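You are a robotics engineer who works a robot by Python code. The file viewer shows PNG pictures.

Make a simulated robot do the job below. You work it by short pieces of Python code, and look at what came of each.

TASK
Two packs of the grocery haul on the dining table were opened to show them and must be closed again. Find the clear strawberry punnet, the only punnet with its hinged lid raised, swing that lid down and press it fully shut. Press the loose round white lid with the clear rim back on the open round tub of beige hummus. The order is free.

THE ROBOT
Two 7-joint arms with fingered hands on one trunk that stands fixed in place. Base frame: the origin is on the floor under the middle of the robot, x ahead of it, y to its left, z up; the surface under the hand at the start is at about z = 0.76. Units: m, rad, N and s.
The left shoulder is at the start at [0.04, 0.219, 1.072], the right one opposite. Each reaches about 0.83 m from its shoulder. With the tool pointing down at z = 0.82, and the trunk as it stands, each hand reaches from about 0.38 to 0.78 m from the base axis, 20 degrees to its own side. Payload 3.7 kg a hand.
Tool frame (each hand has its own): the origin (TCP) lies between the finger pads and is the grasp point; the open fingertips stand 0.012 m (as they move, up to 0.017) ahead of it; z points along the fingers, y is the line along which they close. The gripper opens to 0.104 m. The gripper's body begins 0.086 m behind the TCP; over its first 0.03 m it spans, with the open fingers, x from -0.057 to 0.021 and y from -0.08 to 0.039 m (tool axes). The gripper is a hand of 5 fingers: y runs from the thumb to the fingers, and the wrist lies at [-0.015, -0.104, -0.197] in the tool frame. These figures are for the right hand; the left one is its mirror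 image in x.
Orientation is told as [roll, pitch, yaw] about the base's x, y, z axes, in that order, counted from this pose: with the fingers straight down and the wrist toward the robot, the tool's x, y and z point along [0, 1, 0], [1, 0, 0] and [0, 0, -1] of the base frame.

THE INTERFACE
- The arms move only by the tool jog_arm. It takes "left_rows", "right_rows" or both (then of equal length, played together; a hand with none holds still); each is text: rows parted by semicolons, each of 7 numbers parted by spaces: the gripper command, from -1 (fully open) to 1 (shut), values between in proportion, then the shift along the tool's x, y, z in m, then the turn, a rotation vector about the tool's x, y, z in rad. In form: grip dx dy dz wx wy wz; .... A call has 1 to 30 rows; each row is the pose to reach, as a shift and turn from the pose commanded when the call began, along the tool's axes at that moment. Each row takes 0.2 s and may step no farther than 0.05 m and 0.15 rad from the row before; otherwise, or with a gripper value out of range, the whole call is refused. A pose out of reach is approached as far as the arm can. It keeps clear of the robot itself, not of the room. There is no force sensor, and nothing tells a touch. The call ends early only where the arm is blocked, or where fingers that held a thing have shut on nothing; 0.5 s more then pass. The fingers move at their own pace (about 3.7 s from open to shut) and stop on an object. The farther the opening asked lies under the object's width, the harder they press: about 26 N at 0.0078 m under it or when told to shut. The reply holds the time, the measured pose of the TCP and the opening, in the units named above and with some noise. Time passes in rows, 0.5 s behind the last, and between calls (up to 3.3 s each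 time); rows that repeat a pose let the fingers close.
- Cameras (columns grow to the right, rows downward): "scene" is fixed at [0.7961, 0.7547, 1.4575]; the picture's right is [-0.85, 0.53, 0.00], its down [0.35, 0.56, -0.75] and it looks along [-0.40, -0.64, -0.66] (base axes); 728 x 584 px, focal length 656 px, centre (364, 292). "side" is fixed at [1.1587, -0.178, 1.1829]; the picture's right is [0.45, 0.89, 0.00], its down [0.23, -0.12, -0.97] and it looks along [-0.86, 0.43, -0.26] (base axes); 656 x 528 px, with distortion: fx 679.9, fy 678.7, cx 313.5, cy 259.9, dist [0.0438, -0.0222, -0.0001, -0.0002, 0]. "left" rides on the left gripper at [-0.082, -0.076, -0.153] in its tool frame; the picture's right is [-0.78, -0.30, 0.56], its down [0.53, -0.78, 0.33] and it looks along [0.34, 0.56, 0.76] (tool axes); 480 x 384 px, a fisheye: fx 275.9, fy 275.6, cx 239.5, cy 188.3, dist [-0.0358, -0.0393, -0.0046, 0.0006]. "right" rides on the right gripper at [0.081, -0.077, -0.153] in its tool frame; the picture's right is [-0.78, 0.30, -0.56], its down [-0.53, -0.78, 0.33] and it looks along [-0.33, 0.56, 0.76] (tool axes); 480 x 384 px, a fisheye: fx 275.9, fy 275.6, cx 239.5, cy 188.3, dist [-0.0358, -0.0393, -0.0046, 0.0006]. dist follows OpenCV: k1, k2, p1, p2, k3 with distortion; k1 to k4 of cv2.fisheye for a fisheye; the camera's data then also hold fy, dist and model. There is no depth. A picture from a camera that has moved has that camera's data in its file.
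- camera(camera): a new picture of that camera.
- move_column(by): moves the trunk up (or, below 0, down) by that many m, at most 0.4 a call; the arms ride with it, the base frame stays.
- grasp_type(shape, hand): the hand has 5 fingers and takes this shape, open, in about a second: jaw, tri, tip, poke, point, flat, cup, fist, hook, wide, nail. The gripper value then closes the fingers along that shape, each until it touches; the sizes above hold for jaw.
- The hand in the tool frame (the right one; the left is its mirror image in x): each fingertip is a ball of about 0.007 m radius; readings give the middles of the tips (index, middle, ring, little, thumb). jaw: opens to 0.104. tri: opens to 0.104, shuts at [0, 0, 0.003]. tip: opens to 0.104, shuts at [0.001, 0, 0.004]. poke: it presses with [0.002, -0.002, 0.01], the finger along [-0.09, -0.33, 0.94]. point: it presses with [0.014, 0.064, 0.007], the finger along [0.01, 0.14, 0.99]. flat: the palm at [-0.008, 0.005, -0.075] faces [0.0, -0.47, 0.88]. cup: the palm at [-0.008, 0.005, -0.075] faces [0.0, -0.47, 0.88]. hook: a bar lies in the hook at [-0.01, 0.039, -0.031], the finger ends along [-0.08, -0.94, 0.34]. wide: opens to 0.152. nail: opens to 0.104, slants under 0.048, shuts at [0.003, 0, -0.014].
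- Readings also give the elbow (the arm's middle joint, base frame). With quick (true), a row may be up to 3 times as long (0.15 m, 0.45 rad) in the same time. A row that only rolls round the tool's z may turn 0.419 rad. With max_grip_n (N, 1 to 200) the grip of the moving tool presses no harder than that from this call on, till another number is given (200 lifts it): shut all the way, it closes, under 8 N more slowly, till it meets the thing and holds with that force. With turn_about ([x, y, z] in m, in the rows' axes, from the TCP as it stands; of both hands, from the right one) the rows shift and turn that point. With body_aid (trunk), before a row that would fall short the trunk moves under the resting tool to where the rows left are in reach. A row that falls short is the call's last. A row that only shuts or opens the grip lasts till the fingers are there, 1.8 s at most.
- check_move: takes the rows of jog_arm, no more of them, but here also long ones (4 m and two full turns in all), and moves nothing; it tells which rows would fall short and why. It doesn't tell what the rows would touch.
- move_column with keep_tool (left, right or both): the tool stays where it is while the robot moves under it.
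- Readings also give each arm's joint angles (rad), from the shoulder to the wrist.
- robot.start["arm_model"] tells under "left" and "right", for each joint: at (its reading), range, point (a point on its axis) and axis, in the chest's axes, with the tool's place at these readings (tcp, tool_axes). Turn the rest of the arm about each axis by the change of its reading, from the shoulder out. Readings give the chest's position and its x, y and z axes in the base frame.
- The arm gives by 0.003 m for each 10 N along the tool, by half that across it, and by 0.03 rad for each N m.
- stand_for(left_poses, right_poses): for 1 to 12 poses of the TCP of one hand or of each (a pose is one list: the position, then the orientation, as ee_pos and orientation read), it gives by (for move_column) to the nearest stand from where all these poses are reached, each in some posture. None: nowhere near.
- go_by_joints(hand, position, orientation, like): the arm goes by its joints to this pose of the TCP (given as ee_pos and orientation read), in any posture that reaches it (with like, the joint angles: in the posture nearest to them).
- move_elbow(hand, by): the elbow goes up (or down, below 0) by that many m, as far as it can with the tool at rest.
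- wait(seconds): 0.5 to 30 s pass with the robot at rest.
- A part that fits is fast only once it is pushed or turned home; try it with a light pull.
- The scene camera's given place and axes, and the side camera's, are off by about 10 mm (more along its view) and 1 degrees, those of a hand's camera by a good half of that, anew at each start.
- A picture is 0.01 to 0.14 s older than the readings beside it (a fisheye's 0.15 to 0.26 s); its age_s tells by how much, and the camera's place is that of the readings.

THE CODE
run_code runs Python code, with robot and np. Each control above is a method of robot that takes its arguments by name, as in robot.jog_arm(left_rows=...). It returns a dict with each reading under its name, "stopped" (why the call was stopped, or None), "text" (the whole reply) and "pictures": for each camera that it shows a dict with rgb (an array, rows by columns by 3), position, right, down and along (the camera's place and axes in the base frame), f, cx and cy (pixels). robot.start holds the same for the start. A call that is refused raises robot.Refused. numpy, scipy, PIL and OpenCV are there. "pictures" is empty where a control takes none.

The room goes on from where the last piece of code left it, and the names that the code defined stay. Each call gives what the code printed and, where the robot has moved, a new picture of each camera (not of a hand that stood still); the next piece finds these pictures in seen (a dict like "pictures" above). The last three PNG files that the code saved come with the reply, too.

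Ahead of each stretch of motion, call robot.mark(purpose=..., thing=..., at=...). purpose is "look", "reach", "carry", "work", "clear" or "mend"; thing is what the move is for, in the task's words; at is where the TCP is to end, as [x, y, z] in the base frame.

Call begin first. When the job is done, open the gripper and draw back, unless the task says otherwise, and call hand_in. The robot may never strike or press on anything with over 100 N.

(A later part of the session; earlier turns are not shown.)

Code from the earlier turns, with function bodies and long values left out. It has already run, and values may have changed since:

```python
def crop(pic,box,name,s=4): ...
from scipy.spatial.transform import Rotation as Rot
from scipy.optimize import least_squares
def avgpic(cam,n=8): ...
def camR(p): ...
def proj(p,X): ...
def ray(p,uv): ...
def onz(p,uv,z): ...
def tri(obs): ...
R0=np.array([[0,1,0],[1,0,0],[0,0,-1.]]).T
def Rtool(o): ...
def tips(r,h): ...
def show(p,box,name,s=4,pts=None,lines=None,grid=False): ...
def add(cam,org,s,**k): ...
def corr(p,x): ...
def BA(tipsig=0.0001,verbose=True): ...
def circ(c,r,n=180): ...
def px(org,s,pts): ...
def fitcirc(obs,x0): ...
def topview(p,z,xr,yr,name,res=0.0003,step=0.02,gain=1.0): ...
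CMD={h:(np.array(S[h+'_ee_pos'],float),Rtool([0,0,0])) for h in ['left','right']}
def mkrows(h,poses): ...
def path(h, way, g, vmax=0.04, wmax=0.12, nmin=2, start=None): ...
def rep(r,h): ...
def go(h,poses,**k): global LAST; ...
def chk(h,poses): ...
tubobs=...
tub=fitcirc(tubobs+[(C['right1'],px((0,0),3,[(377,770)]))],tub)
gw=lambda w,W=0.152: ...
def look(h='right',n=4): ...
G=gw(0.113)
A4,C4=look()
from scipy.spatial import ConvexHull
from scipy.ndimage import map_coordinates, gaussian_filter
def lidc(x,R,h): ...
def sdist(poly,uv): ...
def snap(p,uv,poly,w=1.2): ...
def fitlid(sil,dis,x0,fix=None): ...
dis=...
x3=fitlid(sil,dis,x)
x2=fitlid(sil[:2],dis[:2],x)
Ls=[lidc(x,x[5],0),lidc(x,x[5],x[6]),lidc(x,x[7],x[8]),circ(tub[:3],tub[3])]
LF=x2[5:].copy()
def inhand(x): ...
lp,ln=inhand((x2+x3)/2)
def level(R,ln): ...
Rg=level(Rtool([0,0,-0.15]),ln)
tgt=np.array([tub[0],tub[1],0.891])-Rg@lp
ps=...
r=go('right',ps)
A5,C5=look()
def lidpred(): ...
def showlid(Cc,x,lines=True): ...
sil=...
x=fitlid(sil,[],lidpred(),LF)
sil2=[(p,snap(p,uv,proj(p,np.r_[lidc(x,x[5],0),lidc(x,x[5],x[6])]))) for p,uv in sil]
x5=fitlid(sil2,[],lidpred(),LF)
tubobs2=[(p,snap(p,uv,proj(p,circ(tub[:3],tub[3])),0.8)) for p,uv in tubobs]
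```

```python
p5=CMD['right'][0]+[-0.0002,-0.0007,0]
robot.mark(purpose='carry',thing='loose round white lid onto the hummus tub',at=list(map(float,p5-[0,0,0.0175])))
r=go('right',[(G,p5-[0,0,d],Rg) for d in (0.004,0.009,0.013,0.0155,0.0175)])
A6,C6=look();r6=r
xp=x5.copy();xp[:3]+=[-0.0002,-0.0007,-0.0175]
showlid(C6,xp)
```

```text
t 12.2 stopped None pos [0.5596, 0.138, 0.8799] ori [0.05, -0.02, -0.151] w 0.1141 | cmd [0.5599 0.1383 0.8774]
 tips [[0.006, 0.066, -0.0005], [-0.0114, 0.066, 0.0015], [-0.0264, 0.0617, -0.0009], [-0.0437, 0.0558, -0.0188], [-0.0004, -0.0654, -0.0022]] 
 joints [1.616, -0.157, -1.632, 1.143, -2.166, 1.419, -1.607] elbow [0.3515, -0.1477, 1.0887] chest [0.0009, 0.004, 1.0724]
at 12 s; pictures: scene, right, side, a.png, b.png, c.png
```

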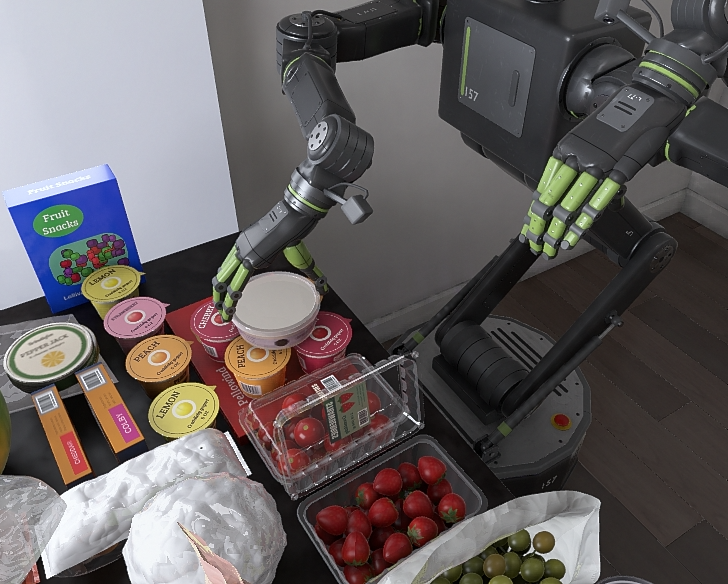

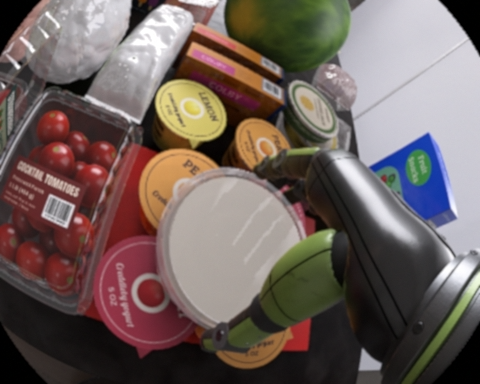

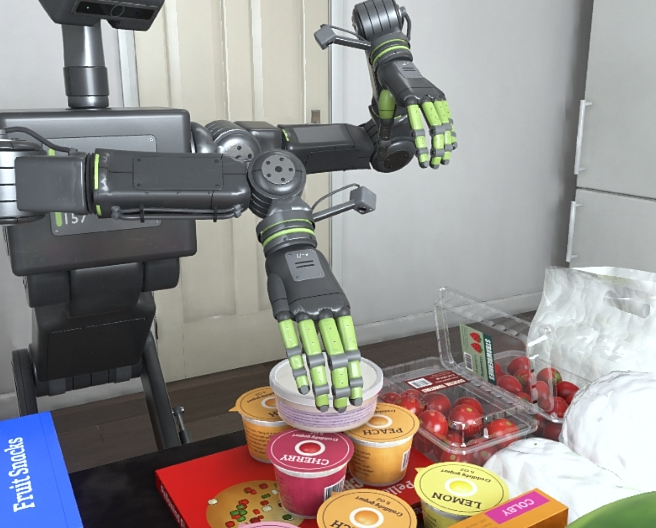

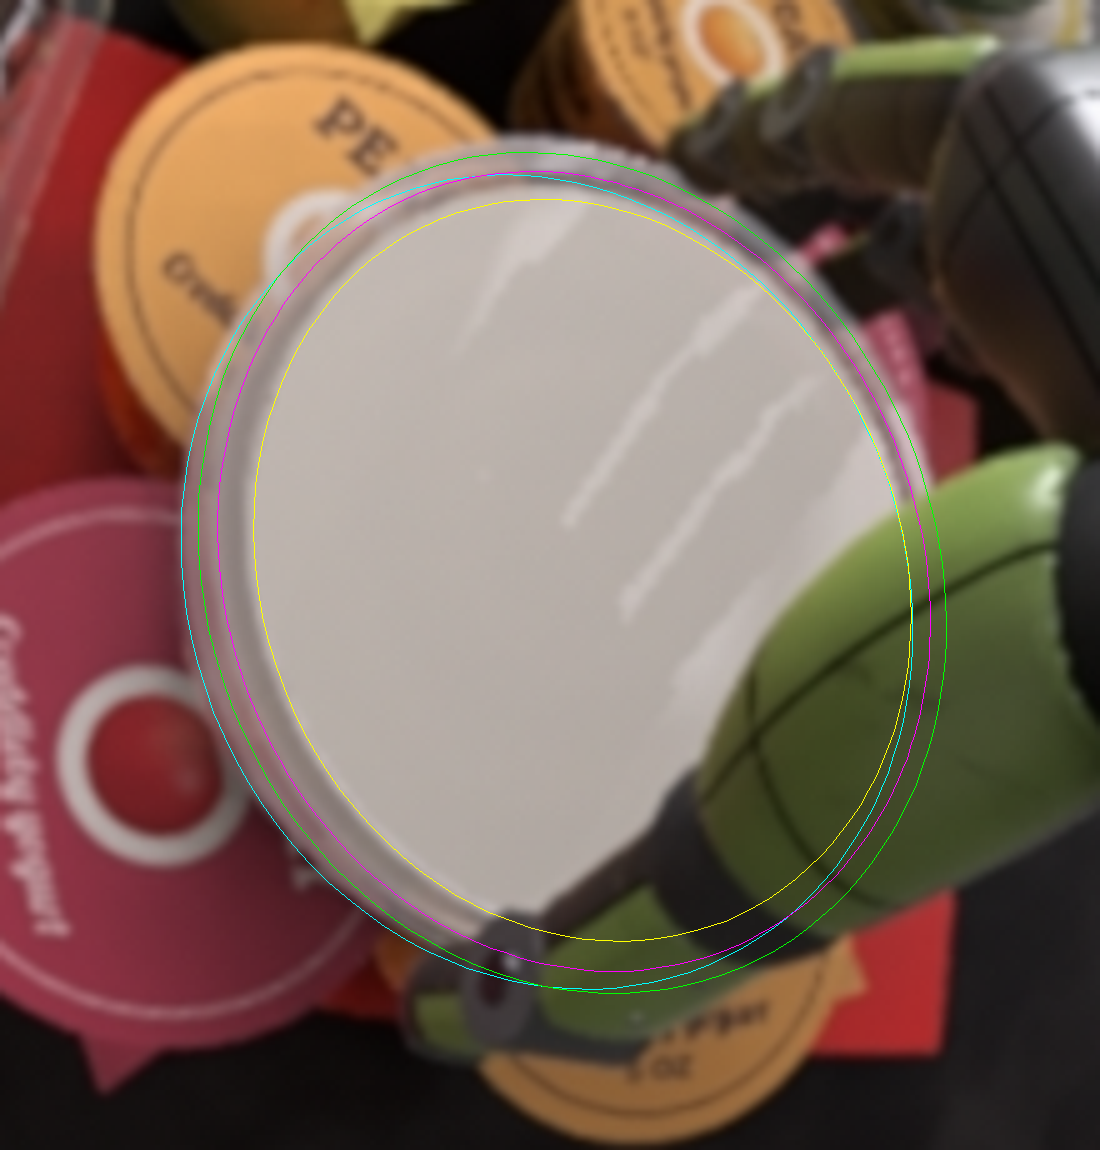

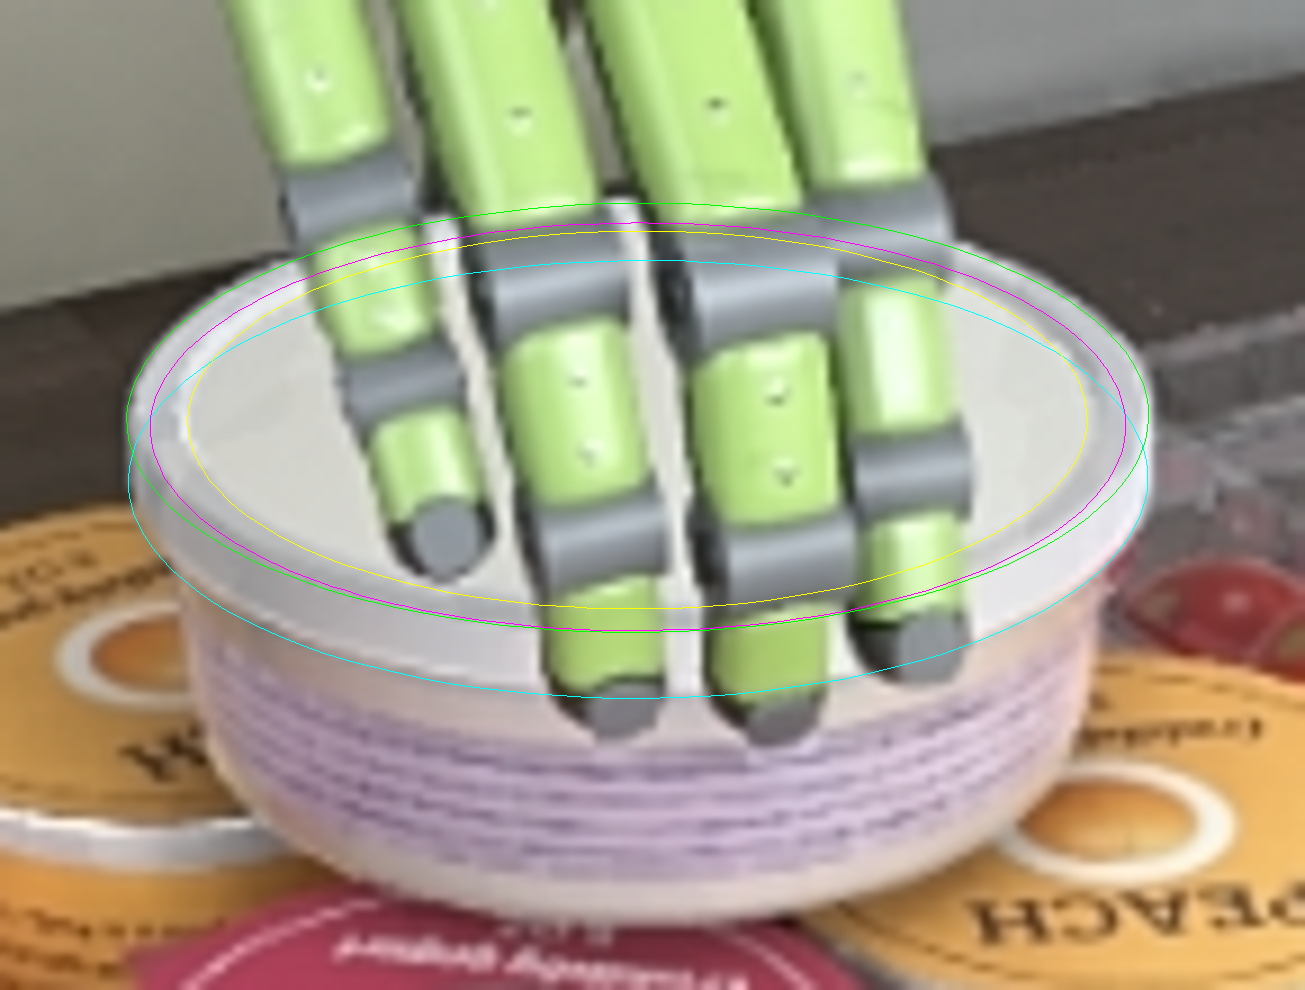

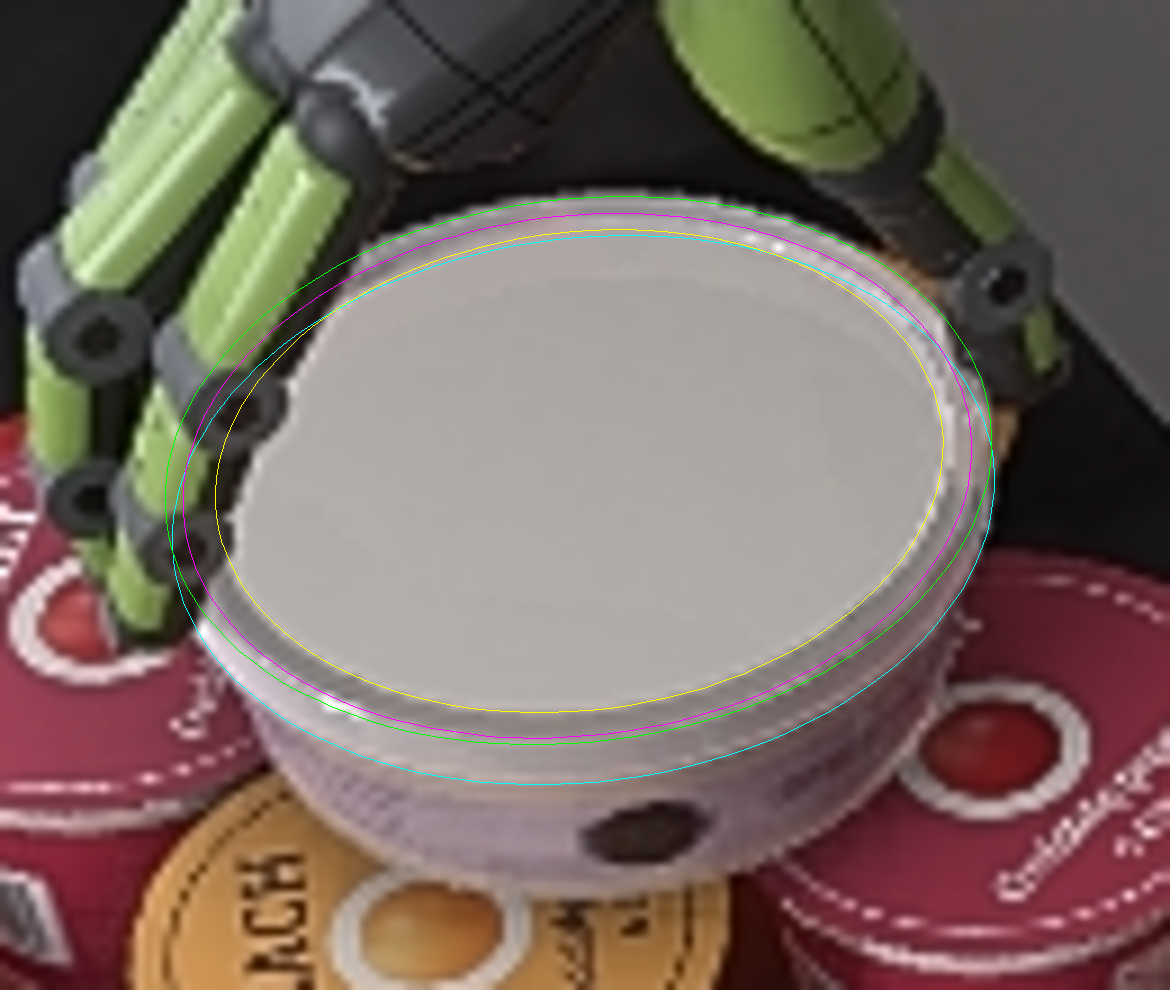

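```python
SP=px((255,330),9,[(127,420),(180,320),(280,260),(1000,252),(1100,318),(1152,420),(1135,530),(1060,603),(1000,634),(685,692),(500,682),(400,664),(300,633),(200,580)])
CP=px((210,250),9,[(410,232),(500,203),(620,190),(720,200),(830,236),(920,298),(240,678),(330,738),(430,770),(540,780),(650,770),(760,738)])
def measlid(Cc,x0,SP=SP,CP=CP):
    sil=[(Cc['side'],SP),(Cc['scene'],CP)]
    sil2=[(p,snap(p,uv,proj(p,np.r_[lidc(x0,x0[5],0),lidc(x0,x0[5],x0[6])]),1.4)) for p,uv in sil]
    return fitlid(sil2,[],x0,LF)
x6=measlid(C6,xp)
p6=CMD['right'][0].copy()
Rp=Rtool([0,0,-0.15])
hov=np.array([0.559,0.1372,0.908])
robot.mark(purpose='reach',thing='top of the lid on the hummus tub',at=list(map(float,hov)))
ps=[(gw(0.134),p6+[0,0,0.0005],Rg)]
ps=[(gw(0.134),p6,Rg),(gw(0.134),p6+[0,0,0.008],Rg),(gw(0.134),p6+[0,0,0.02],Rtool([0.03,-0.015,-0.15])),(gw(0.125),hov-[0,0,0.002],Rtool([0.01,-0.005,-0.15])),(gw(0.115),hov,Rp),(gw(0.04),hov,Rp)]
r=go('right',ps,max_grip_n=200)
A7,C7=look();r7=r
x7=measlid(C7,xp);print(tips(r,'right').round(4))
showlid(C7,x7,False)
```

```text
[ 0.5591  0.136   0.8753 -0.0011  0.0016  0.0611  0.008   0.0538  0.0072] rms 0.13
t 16.1 stopped None pos [0.5582, 0.1383, 0.9092] ori [-0.001, 0.005, -0.151] w 0.0387 | cmd [0.559  0.1372 0.908 ]
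 tips [[0.0057, 0.0257, 0.0036], [-0.0117, 0.0267, 0.0035], [-0.0268, 0.0282, -0.0001], [-0.0426, 0.0306, -0.0124], [-0.0006, -0.0264, 0.0031]] 
 joints [1.674, -0.197, -1.6, 1.066, -2.096, 1.48, -1.7] elbow [0.3455, -0.137, 1.1073] chest [0.0012, 0.0042, 1.0723]
[ 5.589e-01  1.360e-01  8.754e-01 -4.000e-04  1.600e-03  6.110e-02
  8.000e-03  5.380e-02  7.200e-03] rms 0.2
[[0.5844 0.1401 0.9055]
 [0.5828 0.1227 0.9056]
 [0.582  0.1076 0.9092]
 [0.5821 0.0916 0.9215]
 [0.532  0.1417 0.9062]]
at 16 s; pictures: scene, right, side, a.png, b.png, c.png
```

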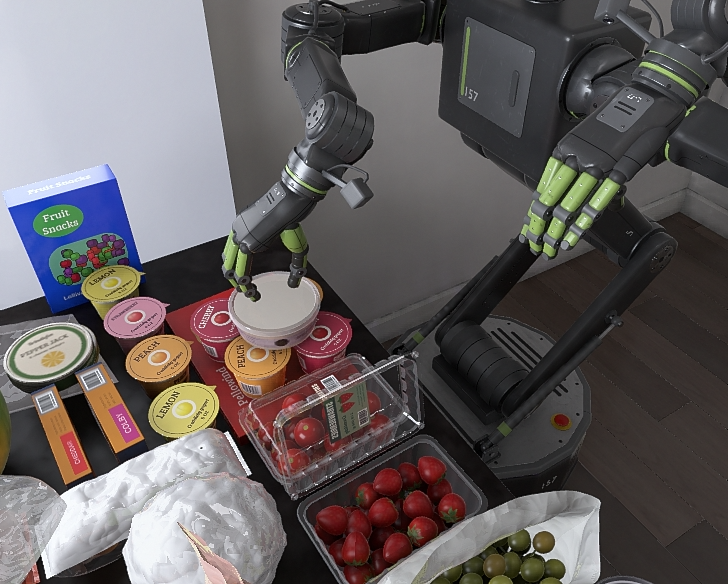

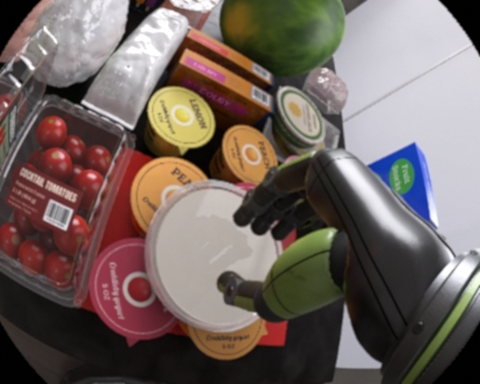

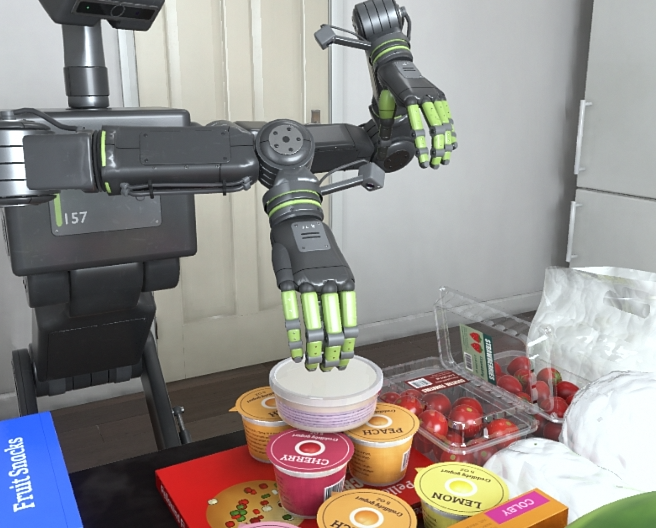

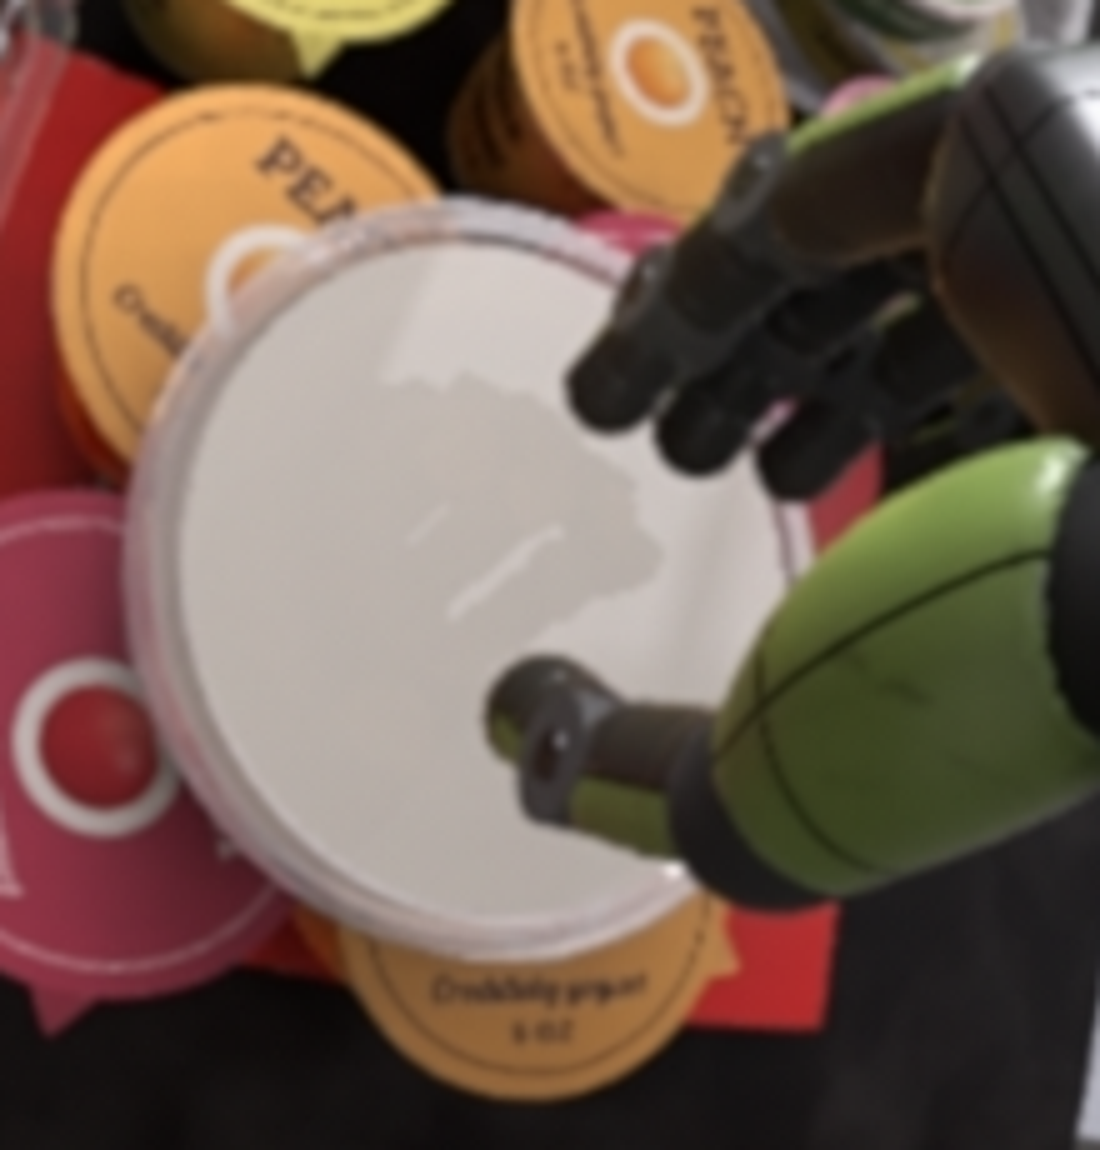

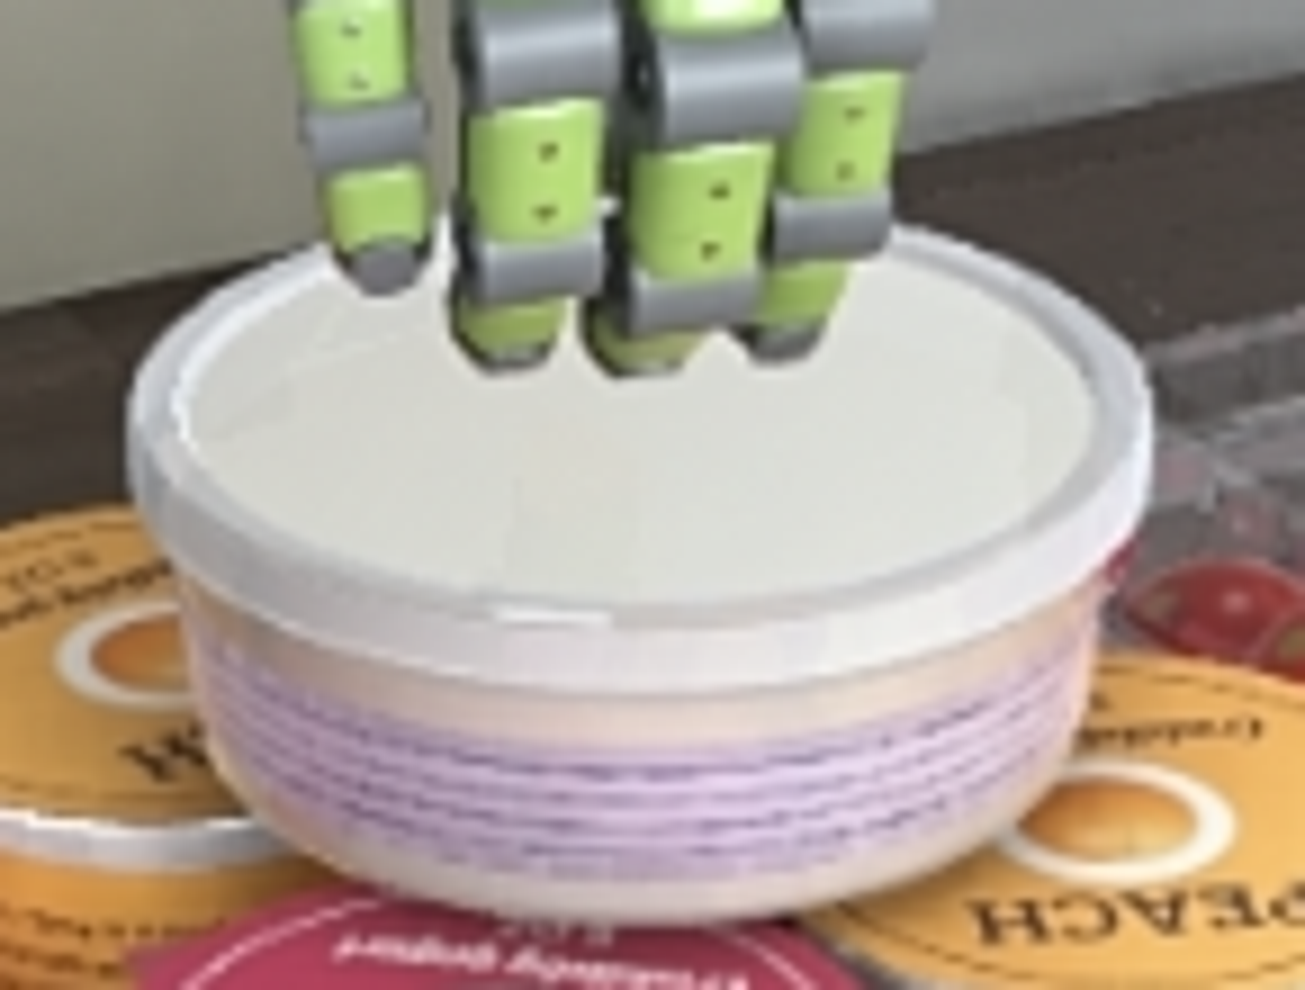

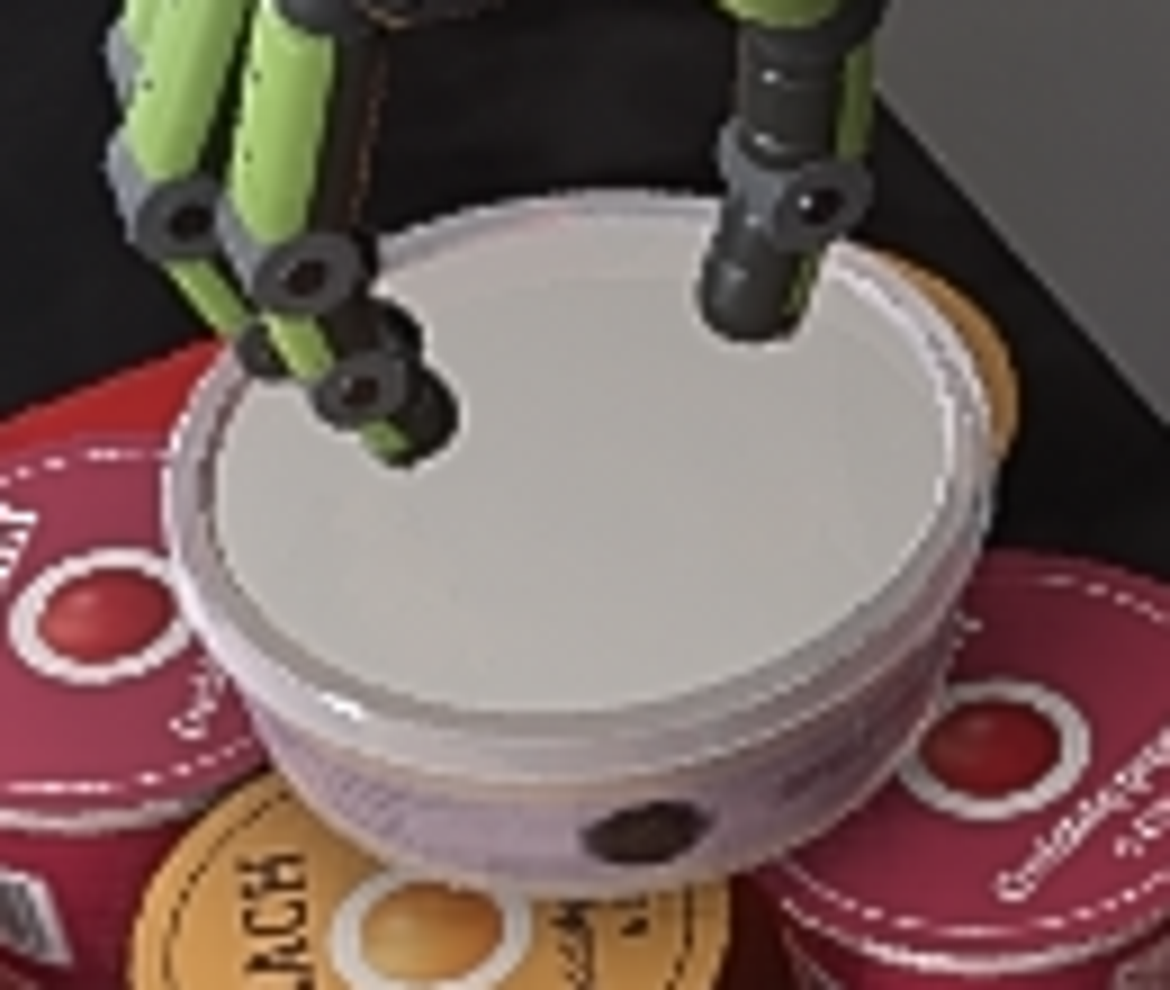

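```python
robot.mark(purpose='work',thing='press the lid home on the hummus tub',at=[0.559,0.1375,0.883])
r=go('right',[(gw(0.04),[0.559,0.1375,z],Rp) for z in (0.901,0.895,0.891,0.888,0.885,0.8825)])
A8,C8=look();r8=r
x8=measlid(C8,xp);print(tips(r,'right').round(4))
showlid(C8,x8,False)
```

```text
t 17.5 stopped None pos [0.5603, 0.1378, 0.8945] ori [0.008, -0.004, -0.152] w 0.0399 | cmd [0.559  0.1375 0.8825]
 tips [[0.0057, 0.0257, 0.0036], [-0.0117, 0.0267, 0.0035], [-0.0268, 0.0282, -0.0001], [-0.0426, 0.0306, -0.0124], [-0.0002, -0.0284, 0.0024]] 
 joints [1.648, -0.195, -1.621, 1.068, -2.115, 1.452, -1.681] elbow [0.3475, -0.1379, 1.0956] chest [-0.001, 0.0021, 1.0737]
[ 0.5586  0.136   0.8741 -0.0012  0.0038  0.0611  0.008   0.0538  0.0072] rms 0.2
[[0.5866 0.1396 0.891 ]
 [0.5849 0.1222 0.891 ]
 [0.5841 0.107  0.8945]
 [0.584  0.091  0.9067]
 [0.5322 0.1419 0.892 ]]
at 17 s; pictures: scene, right, side, a.png, b.png, c.png
```

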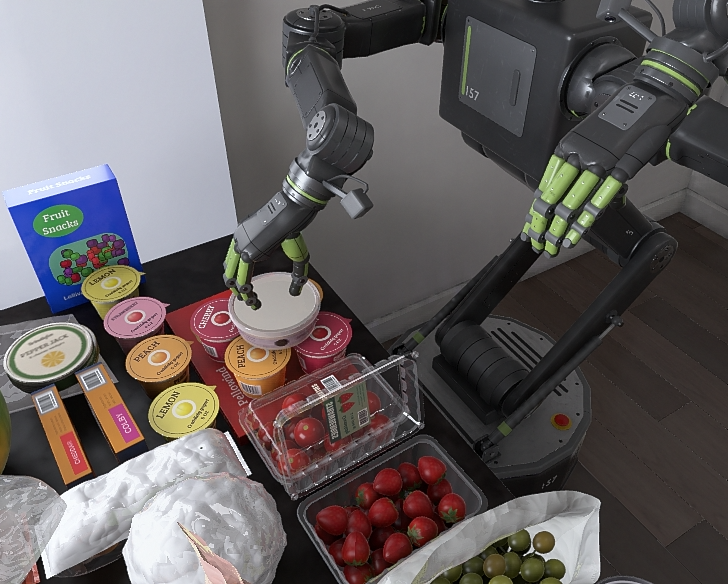

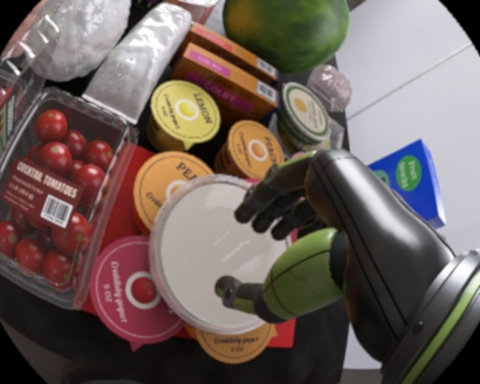

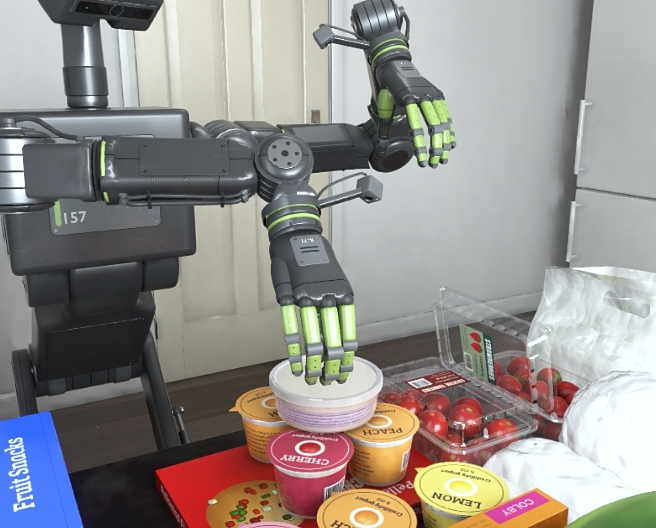

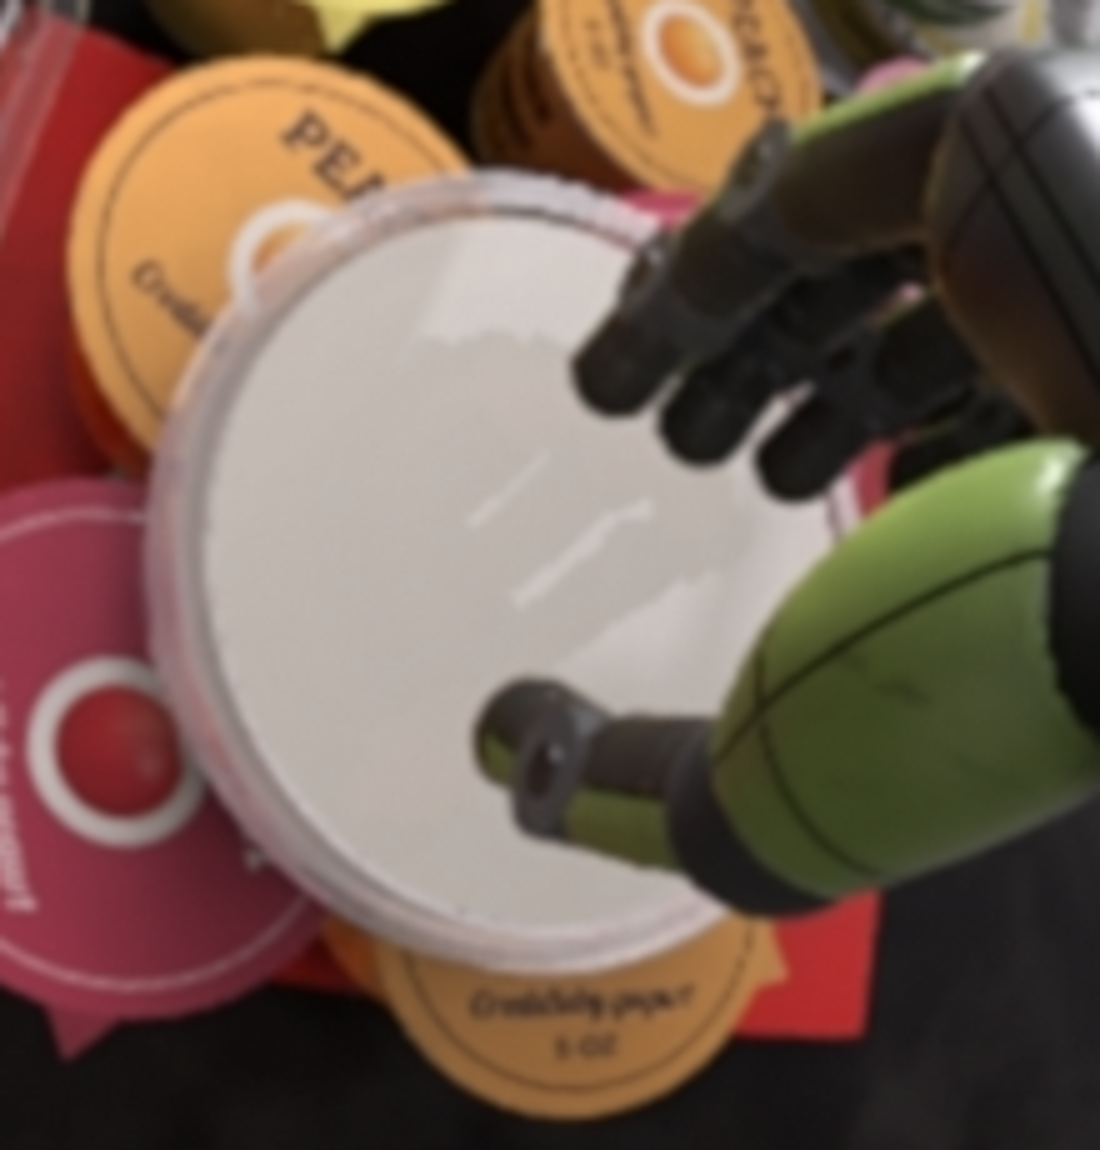

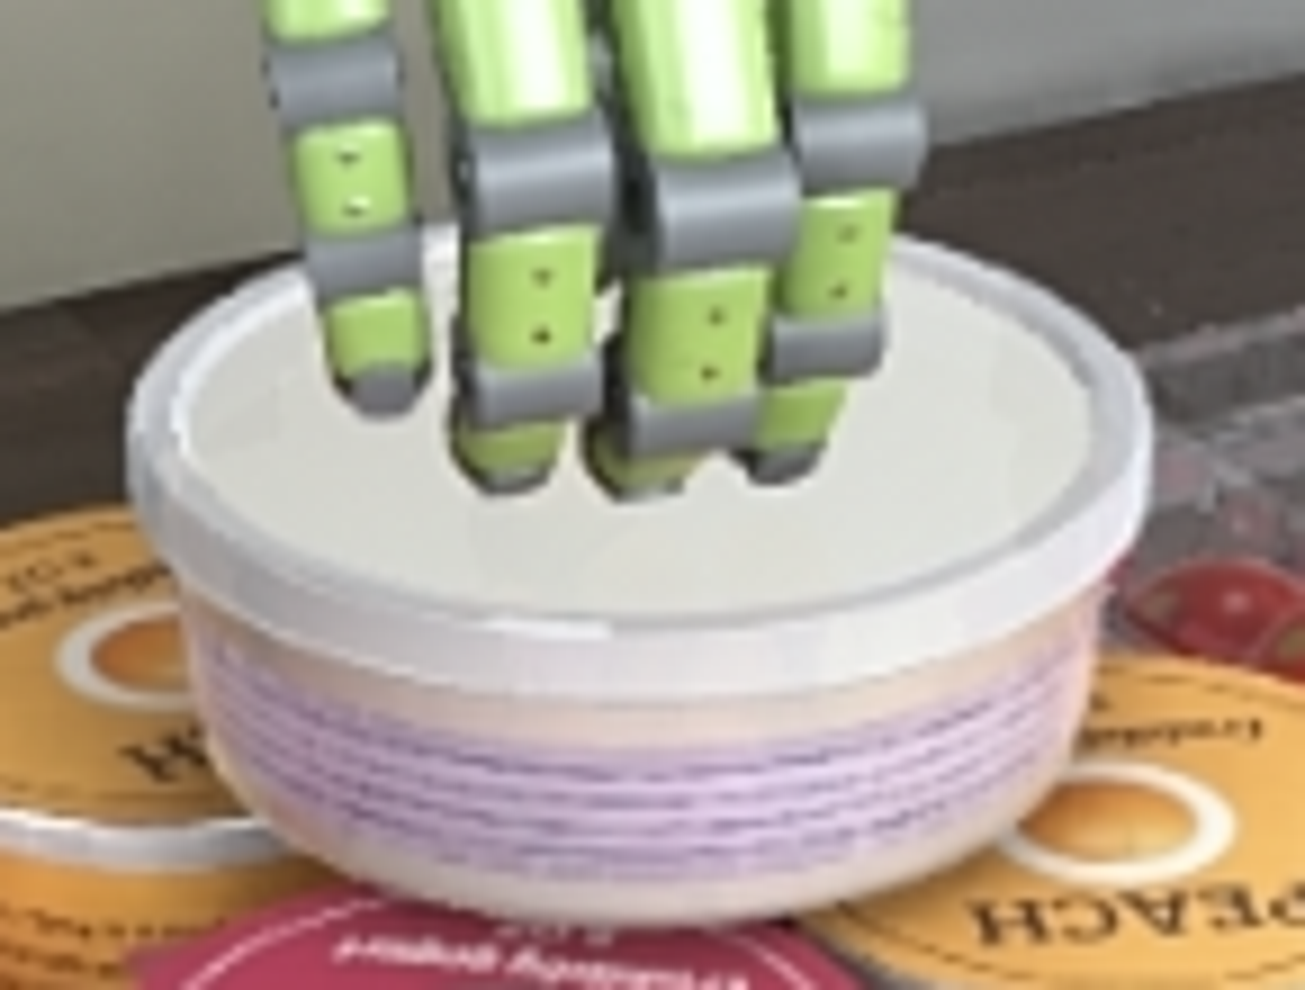

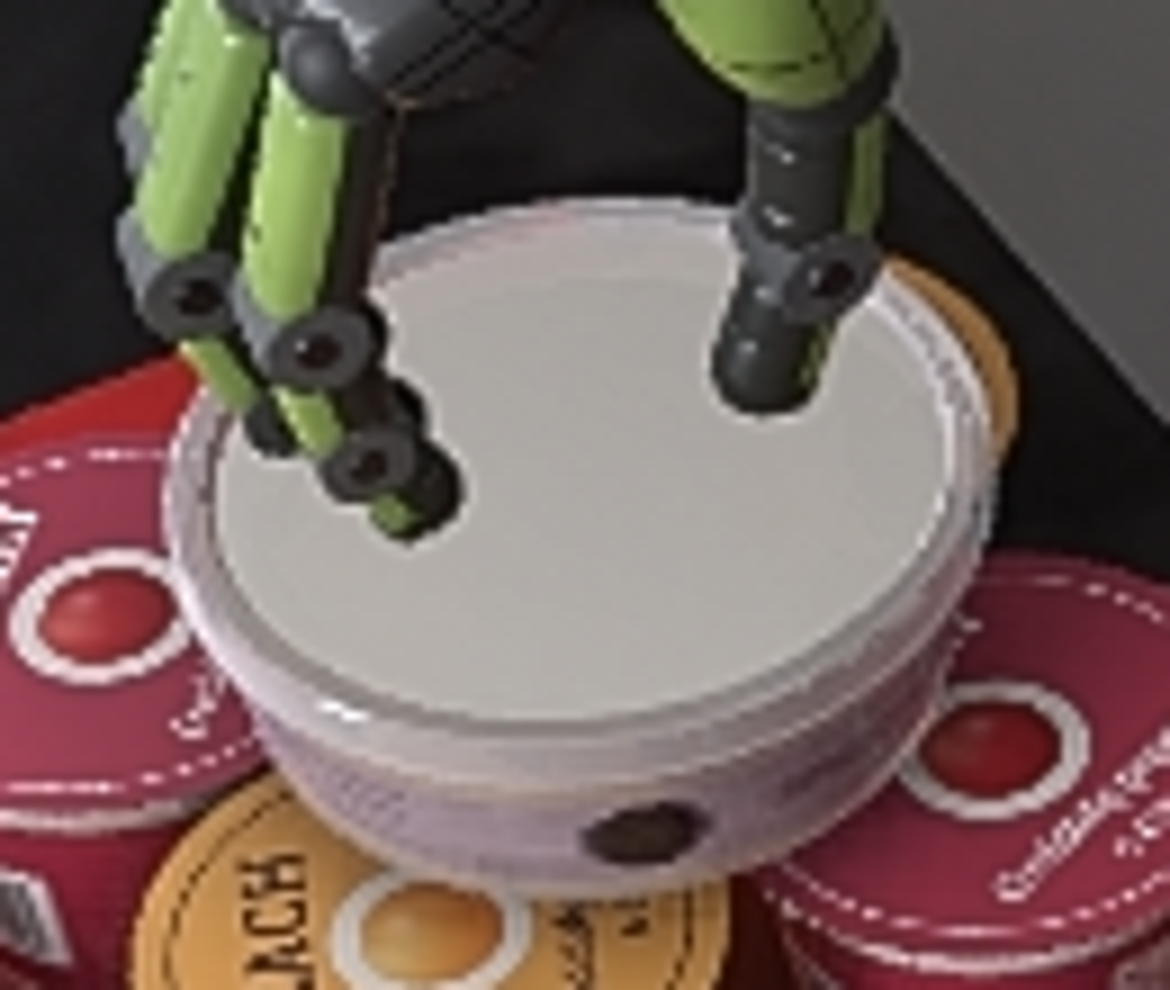

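```python
robot.mark(purpose='reach',thing='rim of the hummus lid, for a light pull',at=[0.5595,0.1385,0.879])
r=go('right',[(gw(0.04),[0.559,0.1375,0.892],Rp),(gw(0.04),[0.559,0.138,0.900],Rp),(gw(0.046),[0.5595,0.1385,0.903],Rp),(gw(0.09),[0.5595,0.1385,0.903],Rp),(gw(0.136),[0.5595,0.1385,0.903],Rp)])
A9,C9=look();r9=r
x9=measlid(C9,xp);print(tips(r,'right').round(4))
showlid(C9,x9,False)
```

```text
t 19.4 stopped None pos [0.5591, 0.1386, 0.9044] ori [-0.001, 0.001, -0.151] w 0.1393 | cmd [0.5595 0.1385 0.903 ]
 tips [[0.0054, 0.0741, -0.0077], [-0.0103, 0.0744, -0.0066], [-0.0267, 0.0749, -0.0101], [-0.0436, 0.072, -0.031], [0.0005, -0.0746, -0.0082]] 
 joints [1.669, -0.201, -1.611, 1.063, -2.096, 1.47, -1.695] elbow [0.344, -0.1378, 1.1044] chest [0.002, 0.0033, 1.0722]
[ 5.587e-01  1.359e-01  8.743e-01 -2.000e-04  2.800e-03  6.110e-02
  8.000e-03  5.380e-02  7.200e-03] rms 0.15
[[0.6332 0.1328 0.912 ]
 [0.6311 0.1172 0.9109]
 [0.6291 0.1009 0.9145]
 [0.6238 0.0847 0.9354]
 [0.4854 0.1503 0.9127]]
at 19 s; pictures: scene, right, side, a.png, b.png, c.png
```

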